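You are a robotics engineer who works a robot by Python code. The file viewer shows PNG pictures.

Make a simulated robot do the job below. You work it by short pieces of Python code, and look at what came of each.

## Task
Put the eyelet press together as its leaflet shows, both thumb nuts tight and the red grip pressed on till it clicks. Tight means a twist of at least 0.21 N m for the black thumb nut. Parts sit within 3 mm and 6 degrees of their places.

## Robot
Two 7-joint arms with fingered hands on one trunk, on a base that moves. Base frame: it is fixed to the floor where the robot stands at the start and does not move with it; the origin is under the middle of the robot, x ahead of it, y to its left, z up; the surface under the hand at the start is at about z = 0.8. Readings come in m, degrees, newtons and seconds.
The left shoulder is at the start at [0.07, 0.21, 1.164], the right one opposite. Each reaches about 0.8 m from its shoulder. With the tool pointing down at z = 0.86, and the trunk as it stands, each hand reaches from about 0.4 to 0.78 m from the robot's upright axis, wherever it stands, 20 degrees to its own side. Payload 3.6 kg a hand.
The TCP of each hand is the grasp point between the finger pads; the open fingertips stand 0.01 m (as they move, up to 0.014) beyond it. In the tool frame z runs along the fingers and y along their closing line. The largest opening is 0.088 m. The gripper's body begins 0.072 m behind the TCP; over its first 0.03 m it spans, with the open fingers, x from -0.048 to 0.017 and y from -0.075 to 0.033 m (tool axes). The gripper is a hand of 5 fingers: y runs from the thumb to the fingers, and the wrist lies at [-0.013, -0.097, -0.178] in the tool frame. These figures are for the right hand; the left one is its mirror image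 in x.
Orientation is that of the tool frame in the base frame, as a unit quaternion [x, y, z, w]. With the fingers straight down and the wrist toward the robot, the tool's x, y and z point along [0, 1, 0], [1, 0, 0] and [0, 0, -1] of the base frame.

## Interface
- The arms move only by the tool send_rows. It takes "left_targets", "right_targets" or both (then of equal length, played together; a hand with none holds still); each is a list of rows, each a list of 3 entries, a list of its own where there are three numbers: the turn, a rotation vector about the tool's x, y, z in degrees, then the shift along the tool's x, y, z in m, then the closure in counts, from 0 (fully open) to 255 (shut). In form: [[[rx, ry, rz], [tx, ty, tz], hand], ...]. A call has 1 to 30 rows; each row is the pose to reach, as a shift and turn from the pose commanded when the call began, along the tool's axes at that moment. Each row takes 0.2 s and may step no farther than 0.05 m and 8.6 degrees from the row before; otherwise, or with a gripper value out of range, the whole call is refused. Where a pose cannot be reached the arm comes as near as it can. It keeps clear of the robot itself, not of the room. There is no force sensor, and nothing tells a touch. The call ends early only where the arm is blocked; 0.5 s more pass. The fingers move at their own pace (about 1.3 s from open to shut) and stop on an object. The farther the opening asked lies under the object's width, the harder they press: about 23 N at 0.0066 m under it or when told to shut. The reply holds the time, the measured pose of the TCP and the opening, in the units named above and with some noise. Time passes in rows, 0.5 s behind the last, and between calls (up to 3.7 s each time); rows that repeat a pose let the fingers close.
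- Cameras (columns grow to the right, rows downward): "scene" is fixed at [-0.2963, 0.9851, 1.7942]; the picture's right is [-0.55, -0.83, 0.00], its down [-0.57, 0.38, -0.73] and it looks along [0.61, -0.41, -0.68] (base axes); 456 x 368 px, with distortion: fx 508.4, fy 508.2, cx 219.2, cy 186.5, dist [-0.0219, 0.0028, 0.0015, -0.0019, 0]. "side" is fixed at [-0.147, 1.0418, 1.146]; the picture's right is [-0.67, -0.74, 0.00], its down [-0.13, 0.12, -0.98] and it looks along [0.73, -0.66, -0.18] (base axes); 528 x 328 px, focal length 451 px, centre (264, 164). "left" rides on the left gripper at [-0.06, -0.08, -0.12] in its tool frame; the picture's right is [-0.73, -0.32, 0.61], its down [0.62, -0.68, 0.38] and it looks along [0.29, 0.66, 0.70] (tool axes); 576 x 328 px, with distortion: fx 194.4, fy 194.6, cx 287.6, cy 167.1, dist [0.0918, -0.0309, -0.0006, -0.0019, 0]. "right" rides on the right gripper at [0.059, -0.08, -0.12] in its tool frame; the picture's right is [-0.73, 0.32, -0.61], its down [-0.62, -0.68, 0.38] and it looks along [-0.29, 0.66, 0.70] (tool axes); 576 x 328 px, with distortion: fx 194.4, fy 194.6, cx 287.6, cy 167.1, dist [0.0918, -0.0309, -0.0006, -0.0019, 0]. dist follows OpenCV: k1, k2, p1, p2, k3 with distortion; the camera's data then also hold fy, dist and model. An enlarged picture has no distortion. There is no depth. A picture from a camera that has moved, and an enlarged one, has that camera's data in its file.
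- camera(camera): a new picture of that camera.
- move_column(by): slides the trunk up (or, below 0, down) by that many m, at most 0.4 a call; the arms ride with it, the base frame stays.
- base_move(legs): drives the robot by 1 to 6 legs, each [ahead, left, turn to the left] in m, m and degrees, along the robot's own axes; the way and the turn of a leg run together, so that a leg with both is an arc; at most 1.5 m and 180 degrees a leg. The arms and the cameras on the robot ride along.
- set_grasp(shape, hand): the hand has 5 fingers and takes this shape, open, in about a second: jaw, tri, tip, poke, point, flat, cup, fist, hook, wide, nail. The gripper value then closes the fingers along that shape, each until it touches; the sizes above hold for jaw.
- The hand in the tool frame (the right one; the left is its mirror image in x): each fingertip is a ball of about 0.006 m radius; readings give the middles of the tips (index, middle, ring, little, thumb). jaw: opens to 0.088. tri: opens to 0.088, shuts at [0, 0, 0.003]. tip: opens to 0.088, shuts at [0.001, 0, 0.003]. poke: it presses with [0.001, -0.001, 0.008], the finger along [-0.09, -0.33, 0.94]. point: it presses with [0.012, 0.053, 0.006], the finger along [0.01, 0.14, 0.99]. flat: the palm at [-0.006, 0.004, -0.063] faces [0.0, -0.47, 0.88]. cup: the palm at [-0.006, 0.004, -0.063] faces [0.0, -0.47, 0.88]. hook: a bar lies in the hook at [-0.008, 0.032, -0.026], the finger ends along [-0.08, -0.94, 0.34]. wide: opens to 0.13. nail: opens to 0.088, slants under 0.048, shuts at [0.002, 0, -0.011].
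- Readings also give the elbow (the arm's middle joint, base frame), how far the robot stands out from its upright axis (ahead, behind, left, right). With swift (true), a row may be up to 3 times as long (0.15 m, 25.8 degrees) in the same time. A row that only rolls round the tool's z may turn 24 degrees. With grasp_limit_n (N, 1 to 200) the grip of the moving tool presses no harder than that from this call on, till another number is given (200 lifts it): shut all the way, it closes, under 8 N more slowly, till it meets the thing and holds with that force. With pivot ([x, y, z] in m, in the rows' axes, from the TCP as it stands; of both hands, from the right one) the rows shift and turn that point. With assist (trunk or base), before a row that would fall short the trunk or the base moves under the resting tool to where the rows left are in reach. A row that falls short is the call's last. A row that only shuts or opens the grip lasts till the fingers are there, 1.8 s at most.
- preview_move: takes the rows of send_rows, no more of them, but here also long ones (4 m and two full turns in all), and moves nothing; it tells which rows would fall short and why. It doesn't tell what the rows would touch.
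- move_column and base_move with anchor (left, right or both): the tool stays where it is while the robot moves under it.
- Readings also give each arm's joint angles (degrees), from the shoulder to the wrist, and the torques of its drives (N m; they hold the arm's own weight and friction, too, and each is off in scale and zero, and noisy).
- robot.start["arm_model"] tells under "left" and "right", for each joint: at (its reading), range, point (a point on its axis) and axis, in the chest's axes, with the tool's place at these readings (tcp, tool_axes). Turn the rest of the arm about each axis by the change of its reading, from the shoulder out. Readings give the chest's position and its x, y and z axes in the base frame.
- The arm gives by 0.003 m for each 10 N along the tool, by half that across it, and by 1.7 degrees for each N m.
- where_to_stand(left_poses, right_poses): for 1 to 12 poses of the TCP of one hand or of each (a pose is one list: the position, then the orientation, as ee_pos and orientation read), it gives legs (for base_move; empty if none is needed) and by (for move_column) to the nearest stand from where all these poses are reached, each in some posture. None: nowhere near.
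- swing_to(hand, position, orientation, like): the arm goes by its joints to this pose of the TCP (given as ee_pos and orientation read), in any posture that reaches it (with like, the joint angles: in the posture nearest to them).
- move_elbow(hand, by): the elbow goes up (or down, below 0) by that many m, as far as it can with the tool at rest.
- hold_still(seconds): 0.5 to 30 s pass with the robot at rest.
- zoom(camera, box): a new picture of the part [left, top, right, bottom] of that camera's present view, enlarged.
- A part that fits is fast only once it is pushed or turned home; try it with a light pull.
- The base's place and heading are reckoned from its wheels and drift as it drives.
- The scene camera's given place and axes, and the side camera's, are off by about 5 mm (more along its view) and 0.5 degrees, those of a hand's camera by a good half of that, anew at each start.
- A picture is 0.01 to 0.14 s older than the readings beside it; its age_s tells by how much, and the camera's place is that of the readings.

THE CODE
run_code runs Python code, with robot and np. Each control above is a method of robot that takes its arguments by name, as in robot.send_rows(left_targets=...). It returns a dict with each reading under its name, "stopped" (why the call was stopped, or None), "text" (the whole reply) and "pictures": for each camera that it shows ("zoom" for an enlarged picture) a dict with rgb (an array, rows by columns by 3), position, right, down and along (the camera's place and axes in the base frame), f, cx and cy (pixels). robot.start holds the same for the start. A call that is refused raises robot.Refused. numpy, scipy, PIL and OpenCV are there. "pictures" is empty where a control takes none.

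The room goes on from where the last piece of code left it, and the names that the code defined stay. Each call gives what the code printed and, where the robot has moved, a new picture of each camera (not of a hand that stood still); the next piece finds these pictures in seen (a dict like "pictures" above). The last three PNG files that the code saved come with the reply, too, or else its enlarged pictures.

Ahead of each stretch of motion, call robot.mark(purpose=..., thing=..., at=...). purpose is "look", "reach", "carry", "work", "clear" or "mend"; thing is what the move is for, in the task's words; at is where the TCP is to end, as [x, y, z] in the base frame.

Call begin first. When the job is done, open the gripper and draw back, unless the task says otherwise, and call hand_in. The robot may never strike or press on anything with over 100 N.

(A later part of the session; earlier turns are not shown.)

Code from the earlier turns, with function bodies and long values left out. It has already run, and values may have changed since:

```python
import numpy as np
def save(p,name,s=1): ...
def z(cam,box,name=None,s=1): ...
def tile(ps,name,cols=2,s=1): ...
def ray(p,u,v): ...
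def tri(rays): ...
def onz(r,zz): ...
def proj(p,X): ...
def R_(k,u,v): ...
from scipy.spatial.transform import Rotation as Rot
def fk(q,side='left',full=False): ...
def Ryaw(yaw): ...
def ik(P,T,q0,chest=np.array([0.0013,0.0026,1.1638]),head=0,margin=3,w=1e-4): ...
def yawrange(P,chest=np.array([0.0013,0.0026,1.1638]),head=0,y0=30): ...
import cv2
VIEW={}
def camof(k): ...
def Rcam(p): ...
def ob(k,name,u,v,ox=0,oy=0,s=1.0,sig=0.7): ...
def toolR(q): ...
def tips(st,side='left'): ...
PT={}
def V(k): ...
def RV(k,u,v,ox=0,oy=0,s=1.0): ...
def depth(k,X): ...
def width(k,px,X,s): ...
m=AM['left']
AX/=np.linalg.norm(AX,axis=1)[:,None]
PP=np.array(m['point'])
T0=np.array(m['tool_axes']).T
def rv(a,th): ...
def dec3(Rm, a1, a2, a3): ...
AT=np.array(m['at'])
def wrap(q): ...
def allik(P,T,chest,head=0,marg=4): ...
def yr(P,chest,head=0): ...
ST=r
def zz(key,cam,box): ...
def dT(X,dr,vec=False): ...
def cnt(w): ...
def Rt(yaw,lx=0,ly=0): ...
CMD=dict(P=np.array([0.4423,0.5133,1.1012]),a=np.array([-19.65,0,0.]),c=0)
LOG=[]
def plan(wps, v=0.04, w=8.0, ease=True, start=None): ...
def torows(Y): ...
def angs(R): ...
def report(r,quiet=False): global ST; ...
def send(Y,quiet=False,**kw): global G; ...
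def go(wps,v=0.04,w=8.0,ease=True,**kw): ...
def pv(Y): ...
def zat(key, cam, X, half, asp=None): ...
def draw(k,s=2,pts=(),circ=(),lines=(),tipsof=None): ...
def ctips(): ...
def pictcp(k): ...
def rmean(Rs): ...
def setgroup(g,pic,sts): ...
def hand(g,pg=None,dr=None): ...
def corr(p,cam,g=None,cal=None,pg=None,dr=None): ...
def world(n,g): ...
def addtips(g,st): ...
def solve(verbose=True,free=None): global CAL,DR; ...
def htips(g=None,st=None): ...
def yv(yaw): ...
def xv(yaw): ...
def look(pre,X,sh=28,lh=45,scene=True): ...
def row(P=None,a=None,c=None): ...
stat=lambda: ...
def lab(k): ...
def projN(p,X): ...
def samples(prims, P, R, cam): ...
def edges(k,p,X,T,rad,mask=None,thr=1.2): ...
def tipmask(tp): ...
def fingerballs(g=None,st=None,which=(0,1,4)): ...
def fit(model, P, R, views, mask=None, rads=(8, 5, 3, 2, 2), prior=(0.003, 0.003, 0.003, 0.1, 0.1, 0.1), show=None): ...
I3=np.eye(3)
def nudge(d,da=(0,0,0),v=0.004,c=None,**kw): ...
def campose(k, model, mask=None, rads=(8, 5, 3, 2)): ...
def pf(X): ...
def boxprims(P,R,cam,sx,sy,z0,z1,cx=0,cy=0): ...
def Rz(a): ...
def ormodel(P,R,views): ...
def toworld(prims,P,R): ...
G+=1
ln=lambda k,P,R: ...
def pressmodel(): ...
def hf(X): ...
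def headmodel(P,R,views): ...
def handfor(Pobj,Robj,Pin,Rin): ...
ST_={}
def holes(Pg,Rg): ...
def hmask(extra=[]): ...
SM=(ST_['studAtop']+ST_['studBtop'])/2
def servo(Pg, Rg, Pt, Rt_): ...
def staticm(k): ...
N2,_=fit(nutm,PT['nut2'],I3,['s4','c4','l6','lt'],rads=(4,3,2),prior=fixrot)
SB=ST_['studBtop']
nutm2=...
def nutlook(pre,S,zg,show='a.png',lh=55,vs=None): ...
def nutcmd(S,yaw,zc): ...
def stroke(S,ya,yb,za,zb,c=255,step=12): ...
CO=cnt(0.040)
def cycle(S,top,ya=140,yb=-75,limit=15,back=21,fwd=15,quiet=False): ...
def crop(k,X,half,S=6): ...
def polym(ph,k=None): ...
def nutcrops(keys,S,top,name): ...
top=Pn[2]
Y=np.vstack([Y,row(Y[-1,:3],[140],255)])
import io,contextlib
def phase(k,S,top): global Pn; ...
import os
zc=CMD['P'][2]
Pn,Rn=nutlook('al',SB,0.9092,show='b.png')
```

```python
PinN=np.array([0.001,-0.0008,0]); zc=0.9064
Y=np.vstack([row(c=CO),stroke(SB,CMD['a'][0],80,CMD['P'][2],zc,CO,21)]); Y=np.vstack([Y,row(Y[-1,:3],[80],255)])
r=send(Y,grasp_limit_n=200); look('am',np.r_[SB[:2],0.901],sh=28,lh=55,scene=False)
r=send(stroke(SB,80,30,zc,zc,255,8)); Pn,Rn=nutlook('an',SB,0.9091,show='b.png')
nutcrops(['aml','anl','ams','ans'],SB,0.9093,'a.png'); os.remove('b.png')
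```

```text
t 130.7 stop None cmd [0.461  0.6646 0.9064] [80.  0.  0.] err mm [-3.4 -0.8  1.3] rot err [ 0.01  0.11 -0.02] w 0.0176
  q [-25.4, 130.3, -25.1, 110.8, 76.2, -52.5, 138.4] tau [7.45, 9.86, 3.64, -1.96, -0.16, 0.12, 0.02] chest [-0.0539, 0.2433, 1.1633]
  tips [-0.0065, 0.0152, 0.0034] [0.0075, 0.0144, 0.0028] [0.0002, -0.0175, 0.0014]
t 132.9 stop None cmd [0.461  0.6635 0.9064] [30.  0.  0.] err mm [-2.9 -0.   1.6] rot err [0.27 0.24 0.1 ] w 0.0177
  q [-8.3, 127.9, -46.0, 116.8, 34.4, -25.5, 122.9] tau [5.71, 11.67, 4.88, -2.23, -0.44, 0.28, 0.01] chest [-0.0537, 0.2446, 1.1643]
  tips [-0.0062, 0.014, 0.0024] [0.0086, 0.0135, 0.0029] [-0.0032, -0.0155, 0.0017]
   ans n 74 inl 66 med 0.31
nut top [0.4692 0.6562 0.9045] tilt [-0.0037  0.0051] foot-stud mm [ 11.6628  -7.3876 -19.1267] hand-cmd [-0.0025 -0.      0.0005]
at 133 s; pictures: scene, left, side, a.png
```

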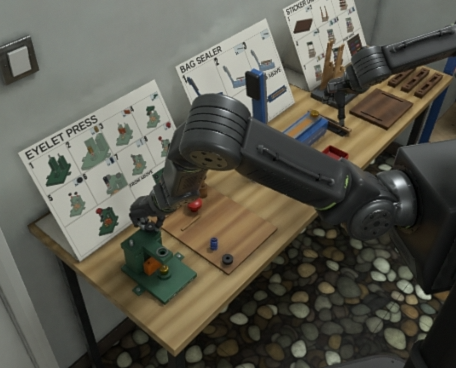

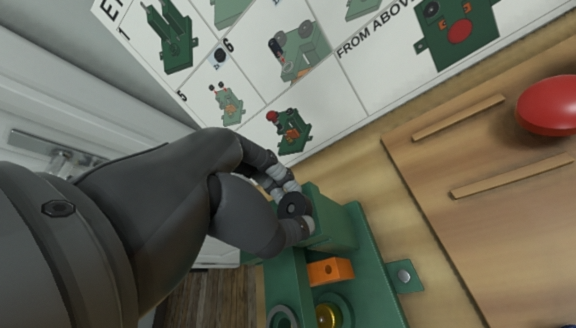

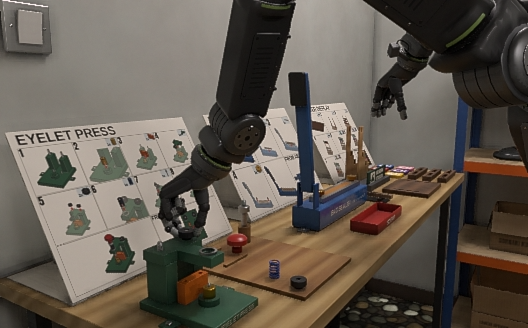

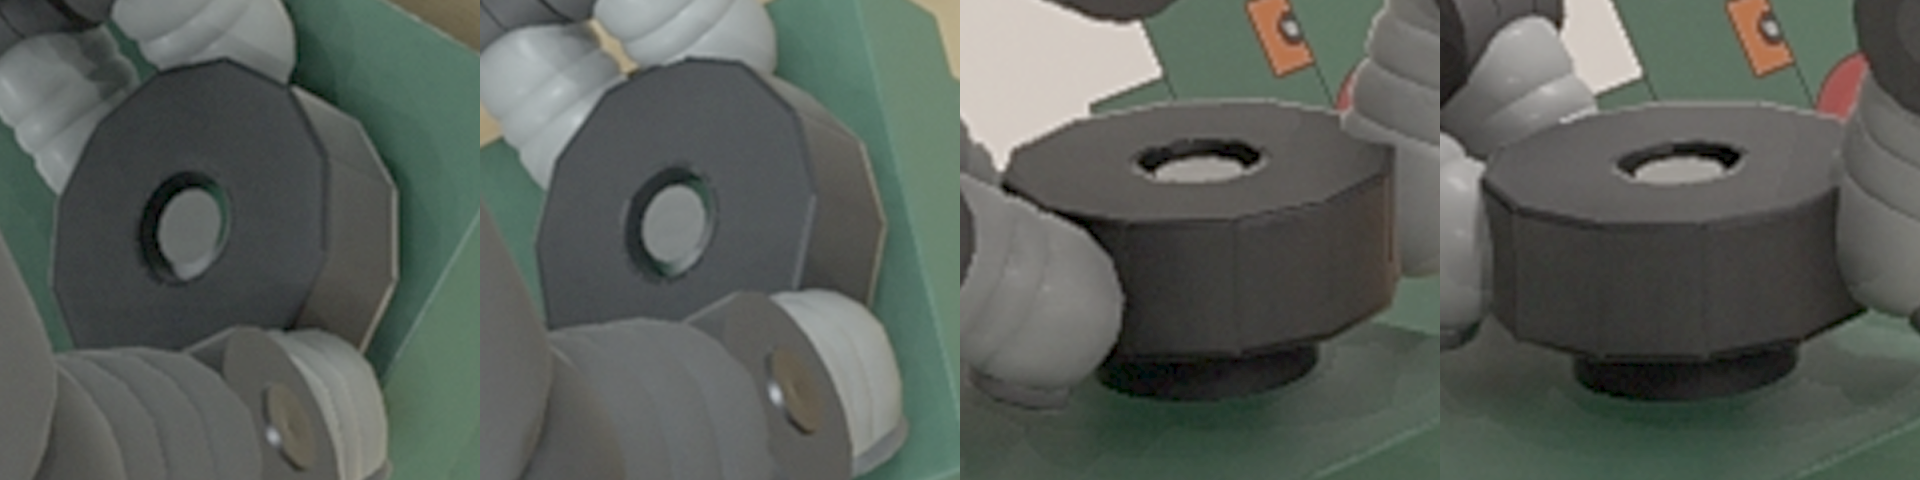

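```python
def kin(q):
    R=np.eye(3); t=np.zeros(3); ax=[];pt=[];Rs=[]
    for i in range(7):
        ax.append(R@AX[i]); pt.append(R@PP[i]+t)
        Ri=Rot.from_rotvec(AX[i]*np.radians(q[i]-AT[i])).as_matrix(); t=t+R@(PP[i]-Ri@PP[i]); R=R@Ri; Rs.append(R)
    return np.array(ax),np.array(pt),Rs,R@np.array(m['tcp'])+t,R@T0
def reg(q):
    ax,pt,Rs,P,T=kin(q); up=np.array([0,0,9.81]); A=np.zeros((7,7*4+7))
    for j in range(7):
        for i in range(j+1):
            A[i,4*j]=np.cross(ax[i],pt[j]-pt[i])@up
            for c in range(3): A[i,4*j+1+c]=np.cross(ax[i],Rs[j][:,c])@up
    A[:,28:]=np.eye(7); return A
for i,l in enumerate(LOG): print(i,np.round(l[0],3),np.round(l[1][0]),l[2],l[7])
```

```text
0 [0.526 0.421 0.862] -100.0 151 [9.65, 6.17, 6.05, 1.27, 0.45, 0.11, 0.06]
1 [0.467 0.435 0.847] -47.0 165 [4.92, 6.6, 5.75, 0.82, -0.07, 0.39, 0.04]
2 [0.469 0.435 0.831] -47.0 255 [5.38, 6.99, 5.55, 1.37, -0.04, 0.41, -0.01]
3 [0.387 0.675 0.853] 30.0 255 [0.68, 5.32, 4.85, 0.06, -0.44, -0.11, 0.05]
4 [0.383 0.675 0.85 ] 30.0 255 [0.46, 4.92, 4.78, 0.08, -0.43, 0.05, 0.08]
5 [0.383 0.674 0.836] 30.0 255 [-0.53, 5.33, 3.07, -0.23, -0.12, -0.38, 0.0]
6 [0.43  0.58  0.925] 20.0 110 [2.13, 4.95, 5.3, -0.19, -0.48, 0.16, 0.06]
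7 [0.43  0.58  0.925] 20.0 0 [1.97, 5.81, 5.11, 0.03, -0.4, 0.05, 0.01]
8 [0.452 0.548 0.853] 17.0 70 [2.69, 5.59, 5.32, 0.68, -0.42, -0.01, 0.03]
9 [0.452 0.548 0.853] 17.0 70 [3.18, 6.31, 5.26, 0.94, -0.32, 0.06, 0.0]
10 [0.453 0.55  0.838] 17.0 255 [3.09, 6.15, 5.02, 1.06, -0.34, 0.03, 0.04]
11 [0.412 0.685 0.861] 106.0 255 [4.22, 11.76, 4.39, -0.93, -0.41, -0.39, 0.02]
12 [0.414 0.686 0.861] 106.0 255 [4.46, 12.36, 4.61, -0.78, -0.24, -0.36, 0.08]
13 [0.414 0.686 0.845] 106.0 255 [4.67, 10.71, 3.64, -0.68, -0.37, -0.42, 0.05]
14 [0.429 0.437 0.89 ] -4.0 64 [5.75, 7.16, 3.84, -0.43, -0.36, -0.24, 0.03]
15 [0.429 0.437 0.89 ] -4.0 0 [6.32, 7.51, 3.6, 0.03, -0.32, -0.2, 0.07]
16 [0.431 0.44  0.835] -4.0 125 [6.13, 5.83, 3.97, 0.47, -0.41, -0.24, 0.05]
17 [0.433 0.439 0.822] -4.0 255 [7.16, 6.19, 4.13, 0.63, -0.43, -0.18, 0.06]
18 [0.433 0.439 0.867] -4.0 255 [7.07, 7.8, 3.89, 0.56, -0.39, -0.19, -0.01]
19 [0.413 0.682 0.929] -74.0 255 [2.14, 13.75, 4.88, -2.4, 0.5, 0.14, 0.07]
20 [0.413 0.68  0.924] -74.0 255 [2.7, 13.92, 4.7, -2.36, 0.62, 0.15, 0.01]
21 [0.413 0.681 0.917] -74.0 255 [2.1, 13.23, 4.74, -2.86, 0.51, 0.27, 0.07]
22 [0.413 0.682 0.891] -74.0 255 [2.03, 12.59, 3.82, -1.67, 0.36, 0.18, 0.02]
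23 [0.528 0.556 0.836] 25.0 136 [8.08, 6.33, 2.81, -2.08, -0.23, -0.39, 0.06]
24 [0.528 0.555 0.823] 25.0 255 [8.84, 6.25, 2.69, -1.54, -0.22, -0.37, 0.05]
25 [0.459 0.666 0.928] 120.0 255 [7.73, 9.24, 2.16, -2.88, -0.31, -0.38, 0.04]
26 [0.46  0.665 0.92 ] 120.0 255 [8.82, 8.83, 2.43, -3.02, -0.36, -0.3, 0.07]
27 [0.46  0.665 0.916] 120.0 255 [7.64, 9.05, 2.48, -3.32, -0.2, -0.46, 0.07]
28 [0.46  0.665 0.912] 120.0 255 [7.36, 7.65, 2.34, -3.19, -0.33, -0.19, 0.01]
29 [0.46  0.663 0.911] -60.0 255 [2.47, 12.29, 3.63, -2.3, 0.07, 0.08, -0.04]
30 [0.459 0.663 0.91 ] -75.0 255 [2.56, 12.79, 3.5, -1.0, 0.28, 1.1, 0.16]
31 [0.459 0.663 0.909] -75.0 255 [4.3, 13.57, 5.72, -1.41, 1.06, 0.34, 0.12]
32 [0.459 0.663 0.908] -75.0 255 [4.33, 13.18, 5.86, -2.22, 0.77, -0.36, -0.15]
33 [0.459 0.663 0.908] -75.0 255 [3.05, 12.62, 4.42, -0.91, 0.54, 0.74, 0.06]
34 [0.459 0.663 0.907] -75.0 255 [4.36, 13.53, 6.07, -2.02, 0.81, 0.04, -0.08]
35 [0.46  0.665 0.907] 140.0 255 [9.59, 8.07, 1.59, -2.8, -0.11, -0.5, -0.02]
36 [0.461 0.663 0.907] 10.0 255 [4.66, 13.65, 2.81, -4.12, -0.26, -0.8, -0.11]
37 [0.46  0.663 0.906] -30.0 255 [3.96, 13.98, 6.04, -4.7, 0.3, -0.73, -0.11]
38 [0.459 0.663 0.906] -75.0 255 [5.19, 13.91, 6.86, -3.23, 0.86, -1.01, -0.29]
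39 [0.461 0.665 0.906] 80.0 255 [7.45, 9.86, 3.64, -1.96, -0.16, 0.12, 0.02]
40 [0.461 0.664 0.906] 30.0 255 [5.71, 11.67, 4.88, -2.23, -0.44, 0.28, 0.01]
at 133 s; pictures: none, as the robot has not moved
```

```python
FREE=[0,1,2,3,4,6,7,8,9,10,11,12,14,15,16,17,23,24,25,26]
SG=np.array([.35,.45,.25,.25,.07,.08,.04])
def gfit():
    global TH,SG
    A=np.vstack([reg(LOG[i][6])/SG[:,None] for i in FREE]); b=np.concatenate([np.array(LOG[i][7])/SG for i in FREE])
    lam=np.r_[np.tile([1/1.5,1/.1,1/.1,1/.1],7),1/np.array([.5,.5,.3,.3,.1,.1,.1])]
    TH=np.linalg.solve(A.T@A+np.diag(lam**2),A.T@b); res=((A@TH-b).reshape(-1,7)*SG); print('rms',res.std(0))
gfit()
def wrench(i):
    q=LOG[i][6]; ax,pt,Rs,P,T=kin(q); d=np.array(LOG[i][7])-reg(q)@TH
    C=P+0.003*T[:,2]; J=np.c_[np.cross(ax,C-pt),ax]
    pr=np.array([10,10,10,.08,.08,.5]); A=J/SG[:,None]; H=A.T@A+np.diag(1/pr**2); w=np.linalg.solve(H,A.T@(d/SG))
    return w,np.sqrt(np.diag(np.linalg.inv(H)))
for i in list(range(18,23))+[5,13]+list(range(27,len(LOG))):
    w,s=wrench(i); print(i,int(LOG[i][1][0]),'F',np.round(w[:3],1),'T',np.round(w[3:],2),'+-',np.round(s[5],2))
```

```text
rms [0.343  0.411  0.1627 0.1838 0.0476 0.0532 0.0242]
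18 -4 F [-2.   0.3  3.7] T [-0.02  0.01 -0.07] +- 0.06
19 -73 F [ 0.4 -0.4  1.3] T [ 0.02 -0.01  0.03] +- 0.06
20 -73 F [ 0.3 -0.3  2.2] T [ 0.   -0.07  0.01] +- 0.06
21 -73 F [-0.2  0.   2.2] T [-0.04 -0.02  0.02] +- 0.06
22 -73 F [ 0.3 -0.8 -1.2] T [ 0.   -0.05  0.  ] +- 0.06
5 30 F [-0.8  1.  -4.5] T [0.01 0.01 0.05] +- 0.06
13 105 F [-0.2  0.1 -0.5] T [ 0.04 -0.02 -0.03] +- 0.06
27 120 F [ 0.  -0.1  0.2] T [-0.02  0.03  0.07] +- 0.06
28 120 F [ 0.4  0.9 -2.4] T [-0.02  0.02 -0.03] +- 0.06
29 -60 F [ 0.1 -0.1 -3.1] T [-0.03 -0.01 -0.08] +- 0.06
30 -75 F [-3.6 -3.3 -0.7] T [-0.03 -0.02 -0.04] +- 0.06
31 -75 F [ 1.7 -3.   1.2] T [-0.03 -0.02  0.05] +- 0.06
32 -75 F [ 4.2 -0.4 -1.2] T [-0.03 -0.02 -0.12] +- 0.06
33 -75 F [-0.8 -3.3 -1. ] T [-0.03 -0.02 -0.09] +- 0.06
34 -75 F [ 2.8 -1.2  0.7] T [-0.03 -0.01 -0.13] +- 0.06
35 140 F [-0.5 -1.   0.6] T [-0.01 -0.03 -0.04] +- 0.06
36 10 F [-2.3  2.6  4.5] T [-0.03 -0.01 -0.11] +- 0.06
37 -30 F [3.6 3.3 2.3] T [-0.05 -0.   -0.12] +- 0.06
38 -75 F [ 6.7  2.1 -0.2] T [-0.04 -0.03 -0.16] +- 0.06
39 80 F [ 1.  -2.8  1.3] T [-0.03 -0.01 -0.02] +- 0.06
40 30 F [ 2.1 -2.2  2.9] T [-0.01  0.01 -0.17] +- 0.06
at 133 s; pictures: none, as the robot has not moved
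```

```python
SG=np.array([.35,.42,.18,.2,.05,.06,.028])
def tw(): w,s=wrench(len(LOG)-1); print('  F',np.round(w[:3],1),'Tz',np.round(w[5],2),'+-',np.round(s[5],2))
tw()
r=send(stroke(SB,30,10,zc,zc,255,10)); tw(); look('ao',np.r_[SB[:2],0.901],sh=28,lh=55,scene=False)
nutcrops(['anl','aol','ans','aos'],SB,0.9093,'a.png')
```

```text
F [ 2.1 -2.2  3. ] Tz -0.17 +- 0.05
t 134.0 stop None cmd [0.4608 0.6631 0.9064] [10.  0.  0.] err mm [-2.4 -1.  -0.9] rot err [ 0.32  0.03 -0.39] w 0.0163
  q [-0.2, 125.1, -53.5, 113.3, 20.9, -11.8, 114.1] tau [5.26, 12.43, 4.63, -3.2, -0.39, -0.14, -0.09] chest [-0.0542, 0.2441, 1.1643]
  tips [-0.0082, 0.0131, 0.0024] [0.0086, 0.0135, 0.0029] [-0.0027, -0.0164, 0.0027]
  F [1.9 0.6 2.5] Tz -0.26 +- 0.05
at 134 s; pictures: scene, left, side, a.png
```

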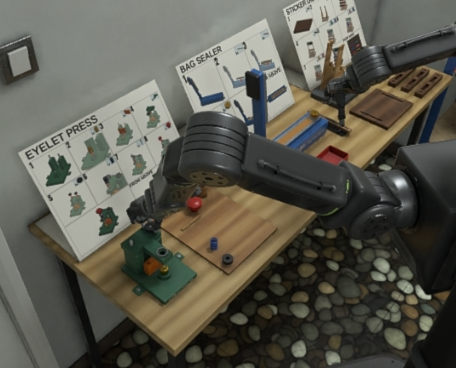

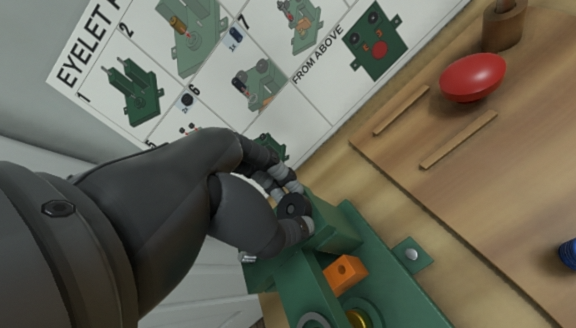

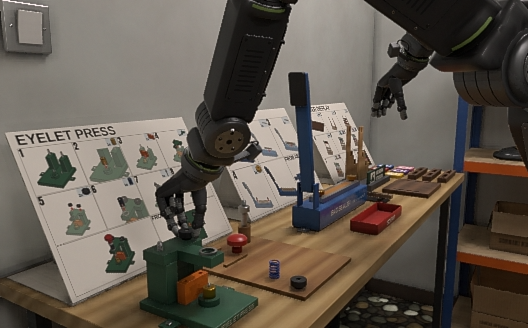

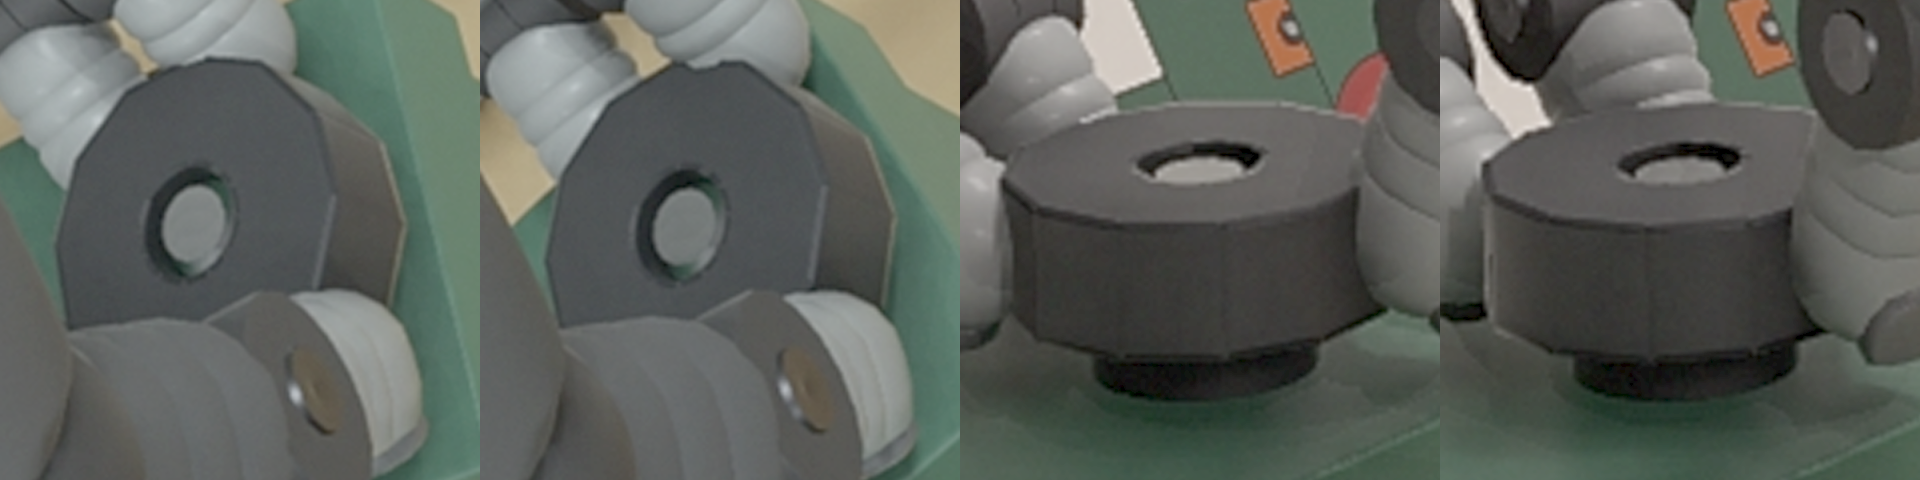

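```python
r=send(stroke(SB,10,-10,zc,zc,255,10)); tw(); look('ap',np.r_[SB[:2],0.901],sh=28,lh=55,scene=False)
nutcrops(['aol','apl','aos','aps'],SB,0.9093,'a.png')
```

```text
t 135.5 stop None cmd [0.4604 0.6629 0.9064] [-10.   0.   0.] err mm [-2.9 -1.6  0.7] rot err [ 0.25  0.06 -0.43] w 0.0162
  q [6.2, 122.2, -58.3, 107.3, 10.9, 4.3, 103.7] tau [4.18, 13.34, 4.19, -1.92, -0.16, 0.11, -0.24] chest [-0.0536, 0.2441, 1.1643]
  tips [-0.0082, 0.0131, 0.0024] [0.0086, 0.0135, 0.0029] [-0.0034, -0.0157, 0.0021]
  F [-1.4 -0.9  3.2] Tz -0.3 +- 0.05
at 136 s; pictures: scene, left, side, a.png
```

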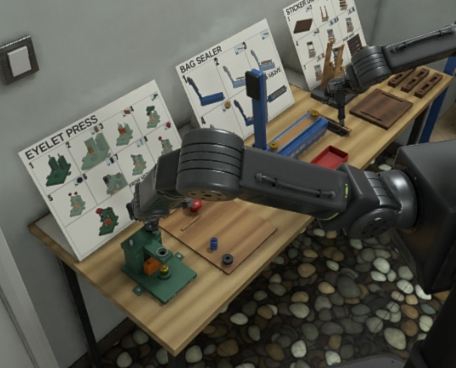

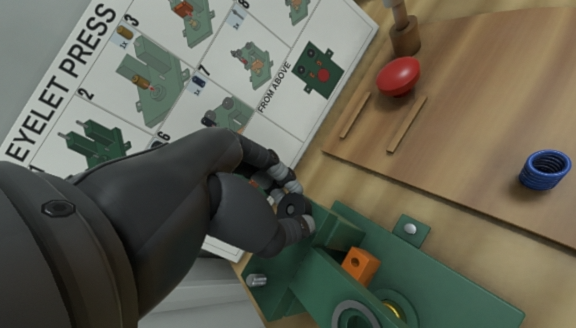

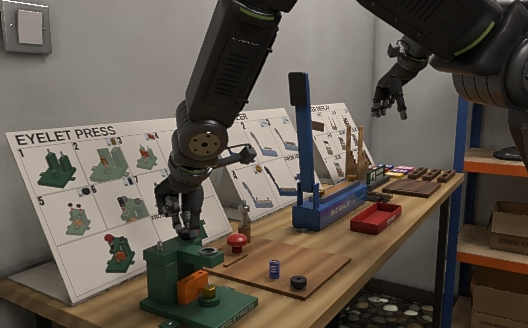

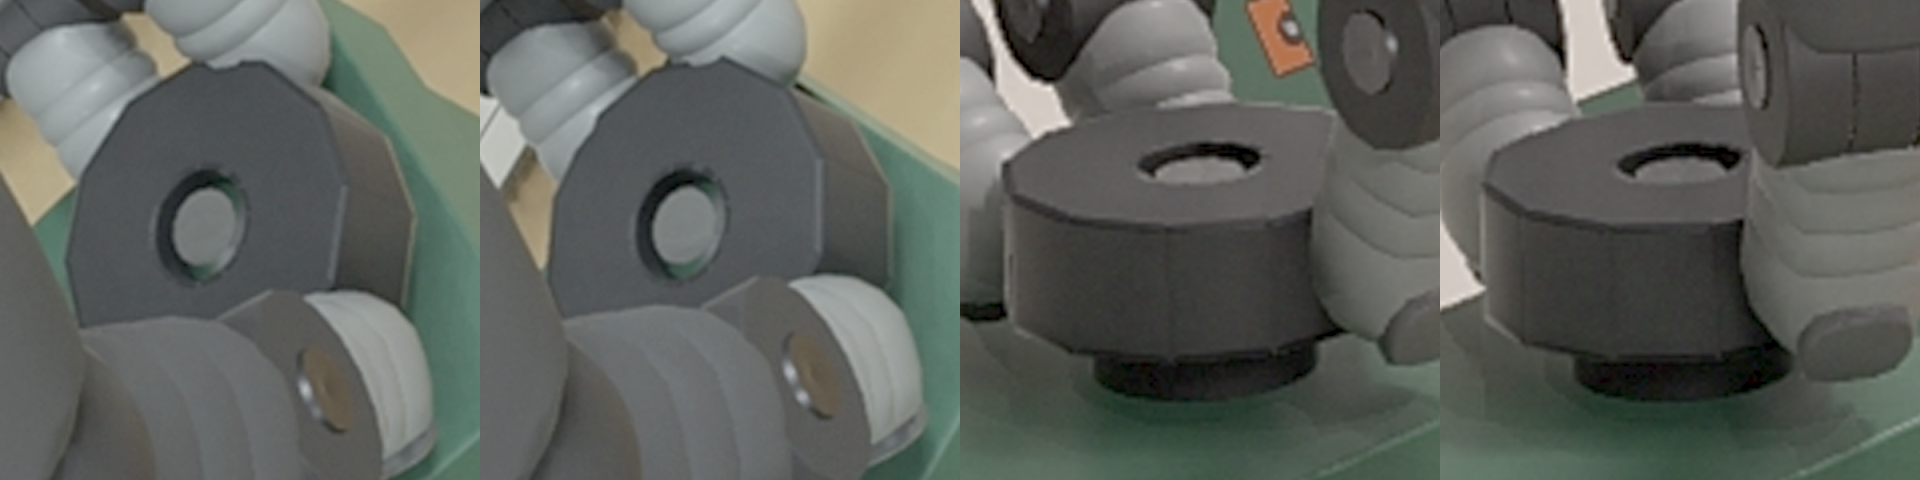

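```python
SA=ST_['studAtop']; B=np.array([-0.002,-0.0013,0.0006]); p0=CMD['P'].copy(); c=CO
def pvs(Y): return robot.preview_move(left_targets=torows(Y))['text'].split('left fingertips')[0].strip()
for yw in (-30,75,90):
    hv=N2+[0,0,0.014]-B
    wp=[(p0+[0,0,0.025],CMD['a'],c),(p0+[-0.04,-0.05,0.035],[-10+0.55*(yw+10),0,0],c),(hv+[0.004,0.006,0.05],[yw,0,0],c),(hv+[0,0,0.02],[yw,0,0],c),(hv,[yw,0,0],c)]
    Y=plan(wp,v=0.03); h2=SA+[0,0,0.02]-B
    Y2=np.vstack([Y,row(hv-[0,0,0.013],[yw]),row(hv+[0,0,0.04],[yw]),row(h2+[-0.03,-0.05,0.02],[(yw+130)/2]),row(h2,[130])]+[row(h2-[0,0,0.012],[y]) for y in (140,100,60,20,-20,-50,-65,-75)])
    print(yw,len(Y),pvs(Y2))
```

```text
-30 11 every row is in reach
75 16 every row is in reach
90 17 left hand would fall short: row 15, 16, 17, 18, 19 (row 15: joint 6, 7 at its end (1 is at the shoulder); short by 0.021 m and 1.0 degrees; another posture of the arm reaches the last pose; with assist the robot looks for a place from which the rows are in reach)
at 136 s; pictures: scene, side
```

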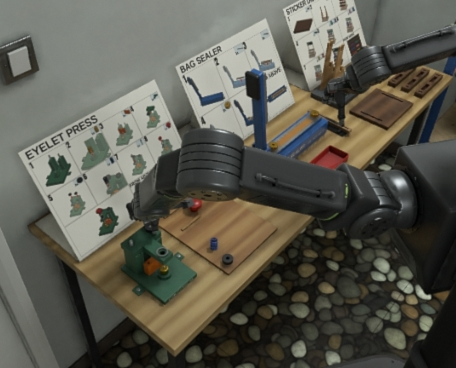

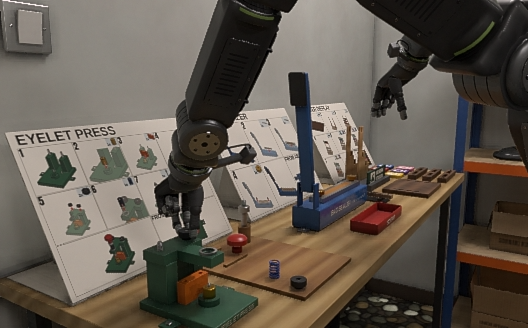

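```python
yw=-35; hv=N2+[0,0,0.014]-B
wp=[(p0+[0,0,0.022],CMD['a'],c),(p0+[-0.04,-0.05,0.03],[-20,0,0],c),(hv+[0.004,0.006,0.05],[yw,0,0],c),(hv+[0,0,0.02],[yw,0,0],c),(hv,[yw,0,0],c)]
Y=np.vstack([row(c=c),plan(wp,v=0.03,start=dict(P=p0,a=CMD['a'],c=c))]); print(pvs(Y))
robot.mark(purpose="reach",thing="second thumb nut",at=[N2[0],N2[1],0.821])
r=send(Y); FREE.append(len(LOG)-1)
look('aq',N2,sh=28,lh=55,scene=False); zat('aqp','side',SM+[-0.02,0,-0.01],36); zat('aqc','scene',SM+[-0.02,0,-0.01],32)
print(campose('aql',[('circ',N2,0.0133,'all'),('circ',N2,0.0043,'all')],hmask())); P,R=hand(G); print(P-CMD['P'],R.T@(N2-P))
tile([draw(k,1.5,pts=[N2,ST_['studAtop'],ST_['studBtop']],circ=[(N2,0.0134)],tipsof=htips()) for k in ('aql','aqs','aqp','aqc')],'a.png',2)
```

```text
every row is in reach
t 140.2 stop None cmd [0.3389 0.525  0.837 ] [-35.   0.   0.] err mm [-1.2 -0.1  1.2] rot err [ 0.05 -0.1   0.23] w 0.0404
  q [29.1, 114.2, -83.9, 132.6, -11.2, -9.5, 90.7] tau [1.69, 8.71, 3.17, 0.62, -0.12, 0.09, 0.02] chest [-0.0549, 0.2424, 1.1635]
  tips [-0.0075, 0.0259, 0.0031] [0.0068, 0.026, 0.0033] [0.0004, -0.0269, 0.0014]
   aql n 80 inl 75 med 0.28
[-0.0009 -0.0007  0.0017]
[-0.0008  0.0003 -0.0015] [-0.0019 -0.      0.0119]
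at 140 s; pictures: scene, left, side, a.png
```

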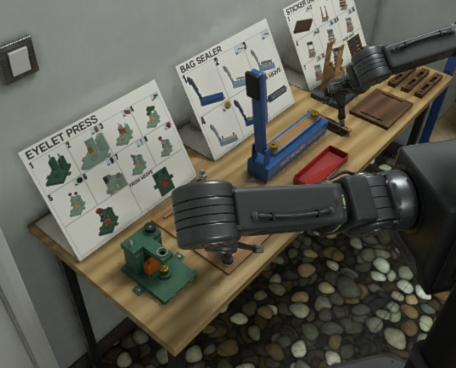

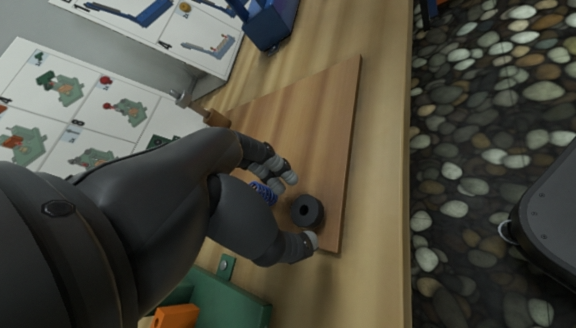

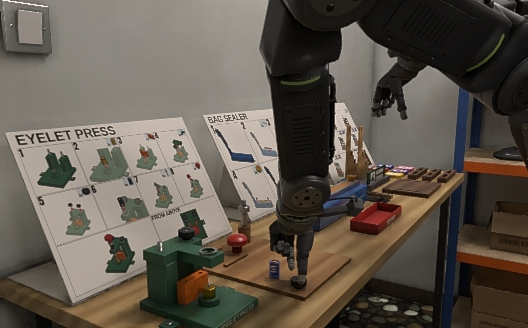

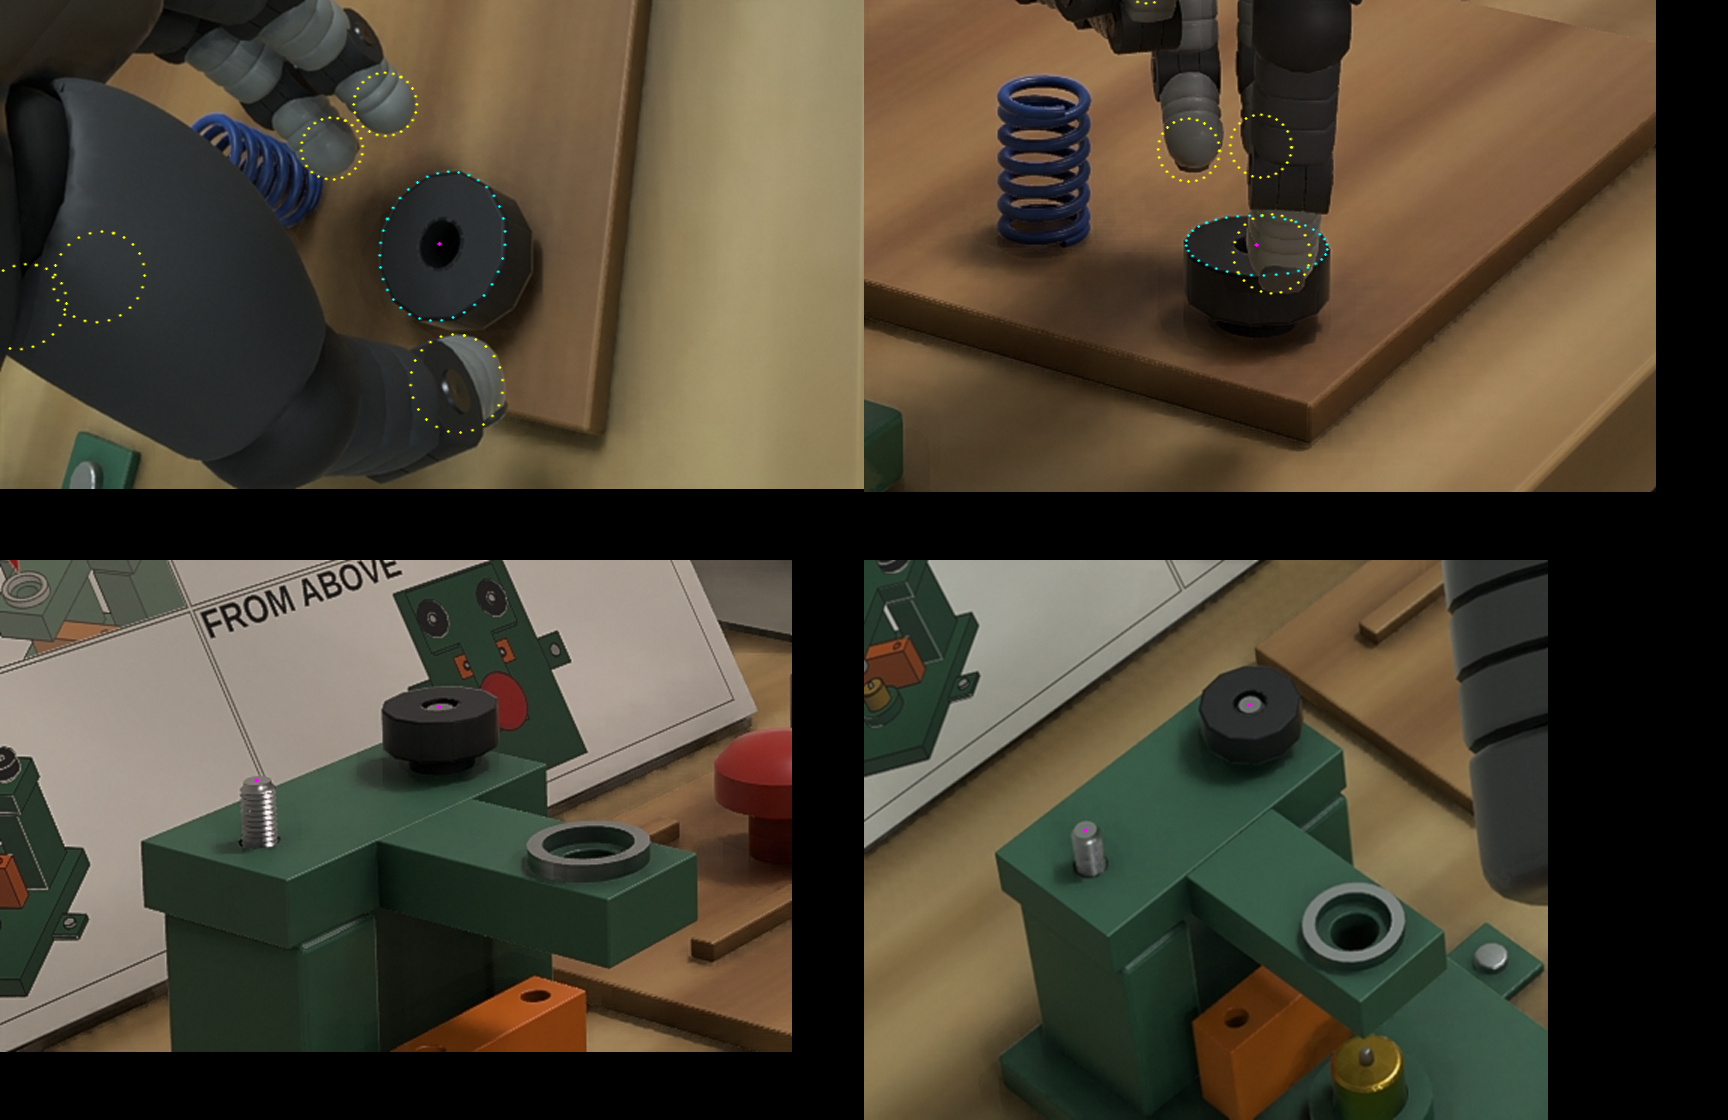

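```python
p0=CMD['P'].copy(); d=-0.0015*xv(yw)+0.0008*yv(yw)
Y=np.array([row(p0+d+[0,0,-0.003]),row(p0+d+[0,0,-0.009]),row(p0+d+[0,0,-0.013]),row(p0+d+[0,0,-0.0143]),row(p0+d+[0,0,-0.0143],c=255)])
r=send(Y,grasp_limit_n=15)
look('ar',N2,sh=28,lh=55,scene=False)
Pn,Rn=fit(nutm2,N2,I3,['arl','ars'],hmask(),rads=(8,5,3,2),show='a.png',prior=(.003,.003,.0005,.02,.02,1e-4)); P,R=hand(G); print(Pn-N2,Rn[:,2],R.T@(Pn-P),P-CMD['P'])
```

```text
t 142.7 stop None cmd [0.3387 0.5233 0.8227] [-35.   0.   0.] err mm [-1.6 -0.9  0.7] rot err [ 0.05 -0.1   0.23] w 0.0197
  q [30.7, 111.4, -86.6, 131.3, -12.6, -10.9, 90.7] tau [1.53, 8.79, 3.33, 1.4, -0.06, -0.05, 0.04] chest [-0.0548, 0.2424, 1.1635]
  tips [-0.0083, 0.0128, 0.0027] [0.0078, 0.0146, 0.0037] [-0.0001, -0.0167, 0.0026]
   arl n 66 inl 57 med 0.36
   ars n 41 inl 20 med 1.05
[0.0012 0.0004 0.0001] [-0.004  -0.0008  1.    ] [ 0.0018 -0.0001 -0.001 ] [-0.0016 -0.0007 -0.    ]
at 143 s; pictures: scene, left, side, a.png
```

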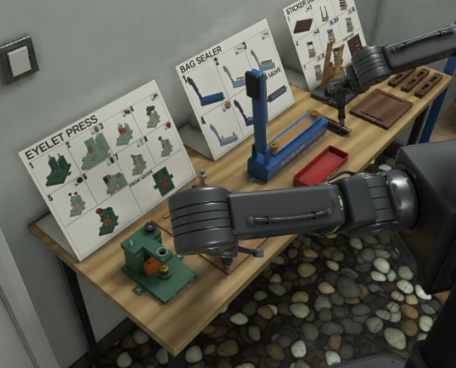

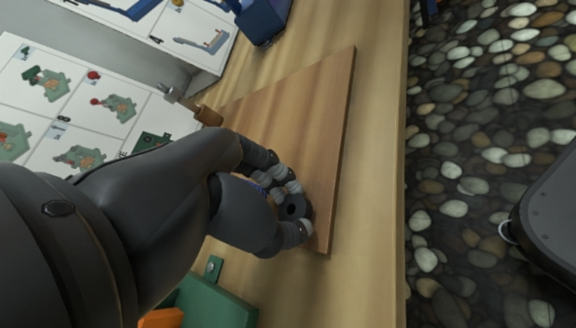

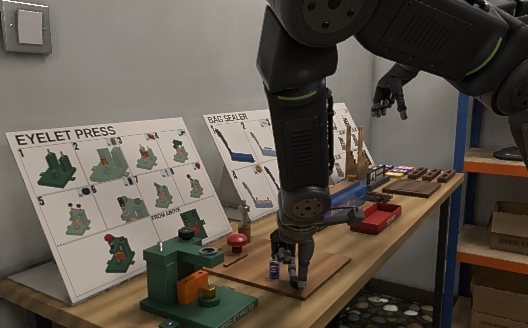

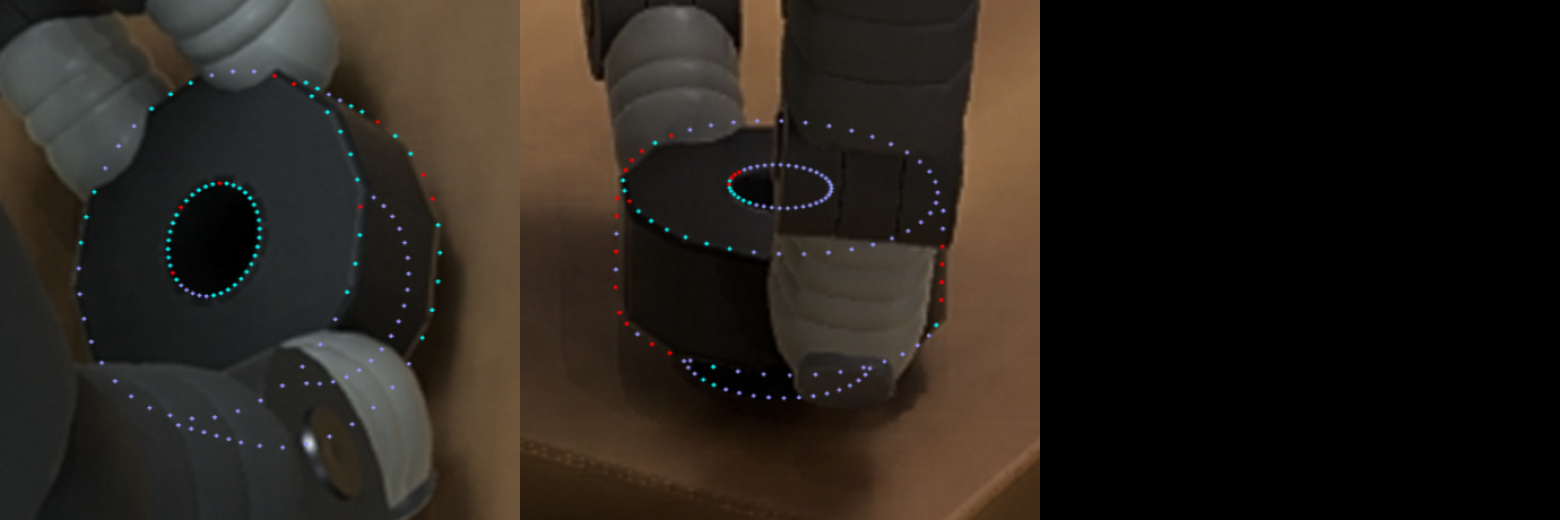

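```python
Pin=np.array([0.0015,-0.0002,-0.001]); y1=120; B=np.array([-0.0028,-0.0008,-0.0002])
hv=SA+[0,0,0.015+0.005]-Rt(y1)@Pin-B; p0=CMD['P'].copy()
wp=[(p0+[0,0,0.035],[yw+2,0,0],255),(p0+[0.025,0.05,0.10],[20,0,0],255),(hv+[-0.025,-0.04,0.022],[95,0,0],255),(hv+[0,0,0.012],[y1-3,0,0],255),(hv,[y1,0,0],255)]
Y=plan(wp,v=0.03,w=8.3); print(len(Y),pvs(Y))
robot.mark(purpose="carry",thing="second thumb nut",at=[SA[0],SA[1],0.914])
r=send(Y); FREE.append(len(LOG)-1)
look('as',SA+[0,0,0.012],sh=28,lh=55); zat('asw','left',SA,140)
print(hand(G)[0]-CMD['P'])
P,R=hand(G); Pn=P+R@Pin
Pn,Rn=fit(nutm2,Pn,I3,['asl','ass','asc'],hmask([(P+R@np.array([x,y,-0.033]),0.009) for x in (0.022,0.036) for y in (0.0,0.012,0.026)]),rads=(6,4,3,2),show='b.png',prior=(.003,.003,.003,.04,.04,1e-4))
print(R.T@(Pn-P),Rn[:,2],'foot - stud',(Pn+Rn@[0,0,-0.0152]-SA)*1000)
tile([draw(k,1.5,pts=[SA,SB,PT['tabL'],PT['tabR'],PT['baseFR']]) for k in ('asl','asw')],'a.png',2)
```

```text
22 left hand would fall short: row 7, 8 (row 7: joint 4 at its end (1 is at the shoulder); short by 0.005 m and 4.0 degrees; another posture of the arm reaches the last pose; with assist the robot looks for a place from which the rows are in reach)
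t 144.6 stop None cmd [0.4451 0.7228 0.9273] [120.   0.   0.] err mm [ -89.9 -163.7  -14.2] rot err [  0.36   0.24 115.38] w 0.0183
  q [25.0, 127.3, -70.2, 144.0, 17.3, -32.3, 105.1] tau [1.49, 8.28, 3.37, 0.05, -0.35, -0.17, 0.09] chest [-0.0549, 0.2423, 1.1635]
  tips [-0.007, 0.0135, 0.0025] [0.0075, 0.0147, 0.0028] [0.0004, -0.0184, 0.0023]
[-0.0904 -0.1641 -0.0146]
   asl n 0 inl 0 med None
   ass n 0 inl 0 med None
   asc n 0 inl 0 med None
[ 0.0015 -0.0002 -0.001 ] [0. 0. 1.] foot - stud [ -86.7471 -160.8956   -9.5624]
at 145 s; pictures: scene, left, side, b.png, a.png
```

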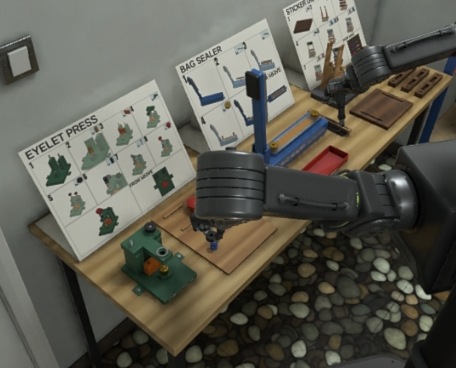

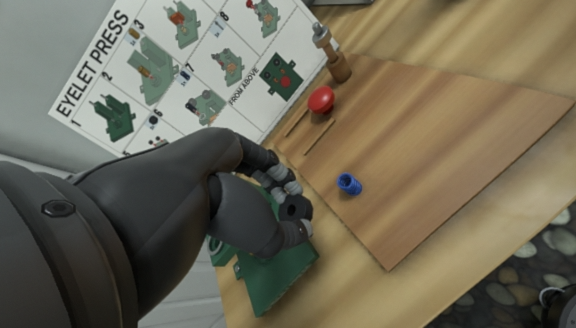

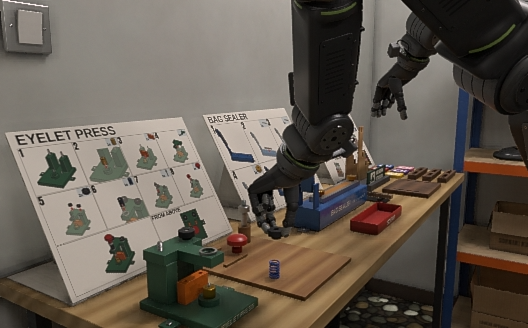

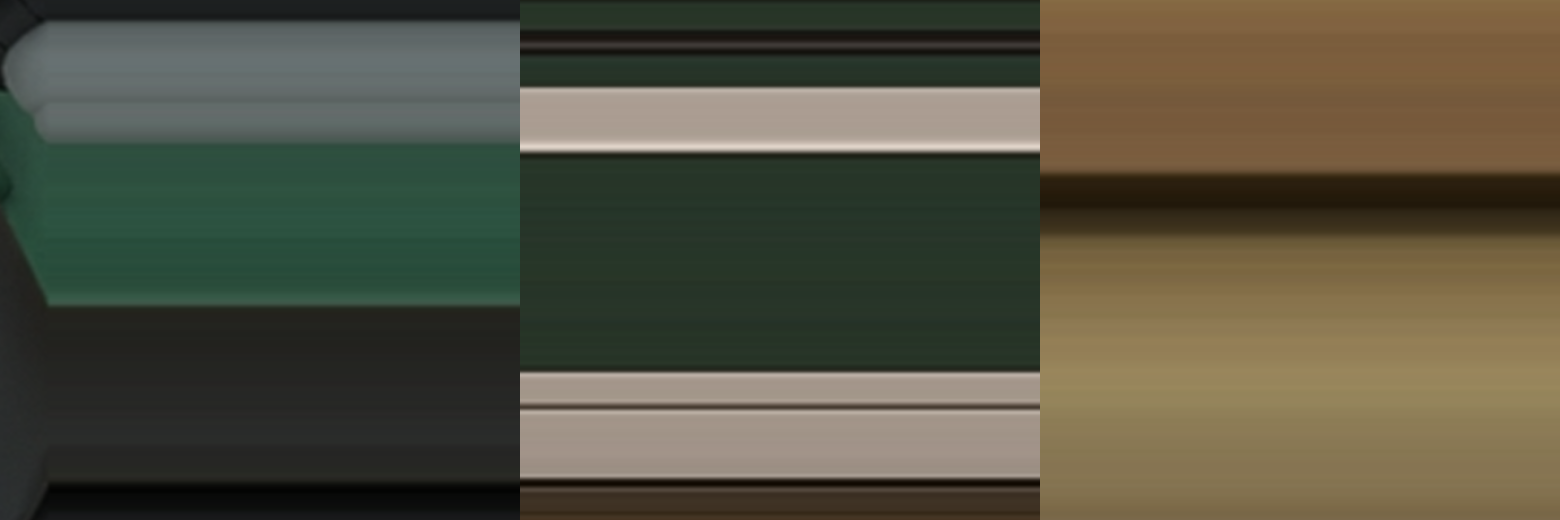

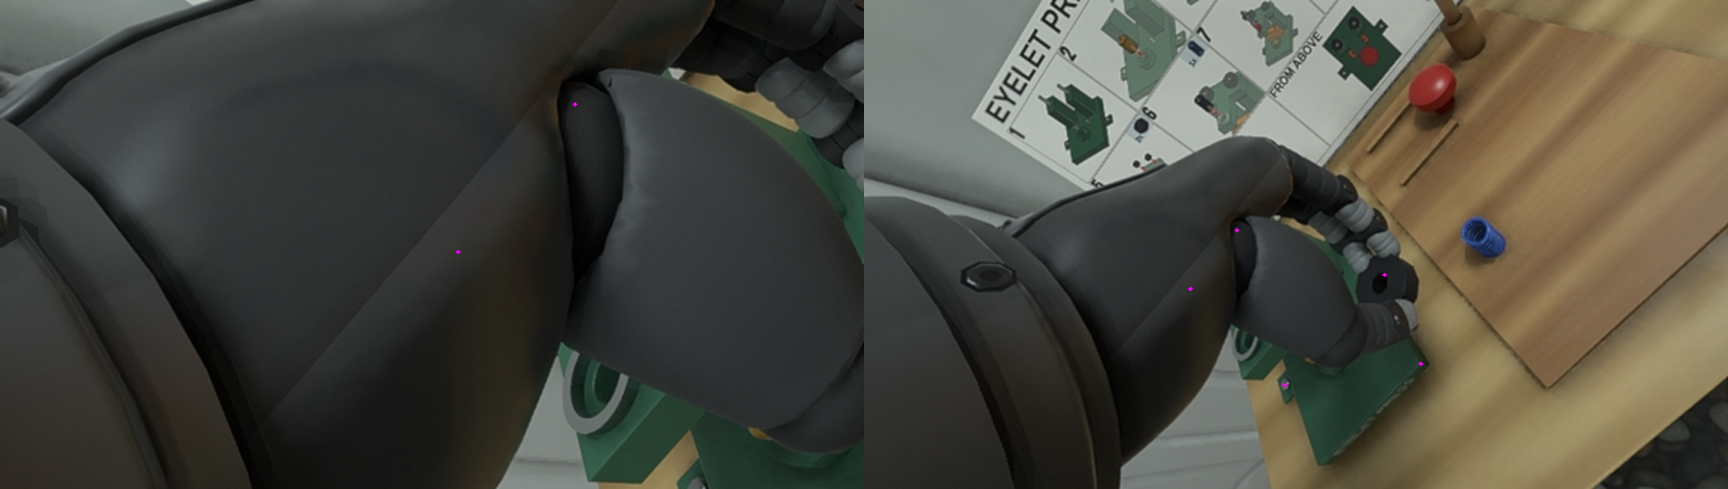

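```python
print(ST['text'][:900]); print(Y[5:8])
r=robot.preview_move(left_targets=[[[0,0,0],[0,0,0],255]]); print(r['text'])
print(tips(ST))
print(row(Y[6,:3])[:3]+np.array(ST['left_fingertips'])@Rt(*Y[6,3:6]).T)
```

```text
clock: 144.6
left_ee_pos: [0.3552, 0.5591, 0.9131]
left_orientation: [0.678, 0.735, -0.003, -0.001]
left_gripper_width: 0.0183
left_shape: tri
left_fingertips: [[-0.007, 0.0135, 0.0025], [0.0075, 0.0147, 0.0028], [0.0211, -0.004, -0.0552], [0.0308, -0.005, -0.0593], [0.0004, -0.0184, 0.0023]]
left_joint angles: [25.0, 127.3, -70.2, 144.0, 17.3, -32.3, 105.1]
left_joint torques: [1.49, 8.28, 3.37, 0.05, -0.35, -0.17, 0.09]
left_elbow: [0.1104, 0.6826, 1.3167]
left hand out of reach, approached as far as the arm can: row 7 (row 7: joint 4 at its end (1 is at the shoulder); short by 0.005 m and 4.0 degrees)
right_ee_pos: [0.4103, 0.1676, 1.0762]
right_orientation: [0.819, 0.574, 0.0, -0.001]
right_gripper_width: 0.0876
right_shape: jaw
right_fingertips: [[0.0051, 0.0488, 0.0022], [-0.0092, 0.0493, 0.0029], [-0.0228, 0.05, 0.0001], [-0.0363, 0.0479, -0.016], [-0.0003, -0.0496, 0.0012]]
right
[[  0.3533   0.5526   0.9104   0.6714   0.       0.     255.    ]
 [  0.3574   0.5609   0.9159   8.6678   0.       0.     255.    ]
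 [  0.3618   0.5696   0.9208  16.6643   0.       0.     255.    ]]
every row is in reach
left fingertips at the last pose, as now bent (base frame): [[0.368, 0.551, 0.91], [0.369, 0.565, 0.91], [0.349, 0.577, 0.968], [0.348, 0.587, 0.972], [0.337, 0.555, 0.912]]
[[0.3692 0.5532 0.9105]
 [0.3692 0.5678 0.9102]
 [0.3498 0.58   0.9683]
 [0.3481 0.5896 0.9723]
 [0.3368 0.558  0.9109]]
[[0.3718 0.5561 0.9134]
 [0.3708 0.5706 0.9131]
 [0.3503 0.5812 0.9711]
 [0.3478 0.5906 0.9752]
 [0.3392 0.5586 0.9136]]
at 145 s; pictures: scene, side
```

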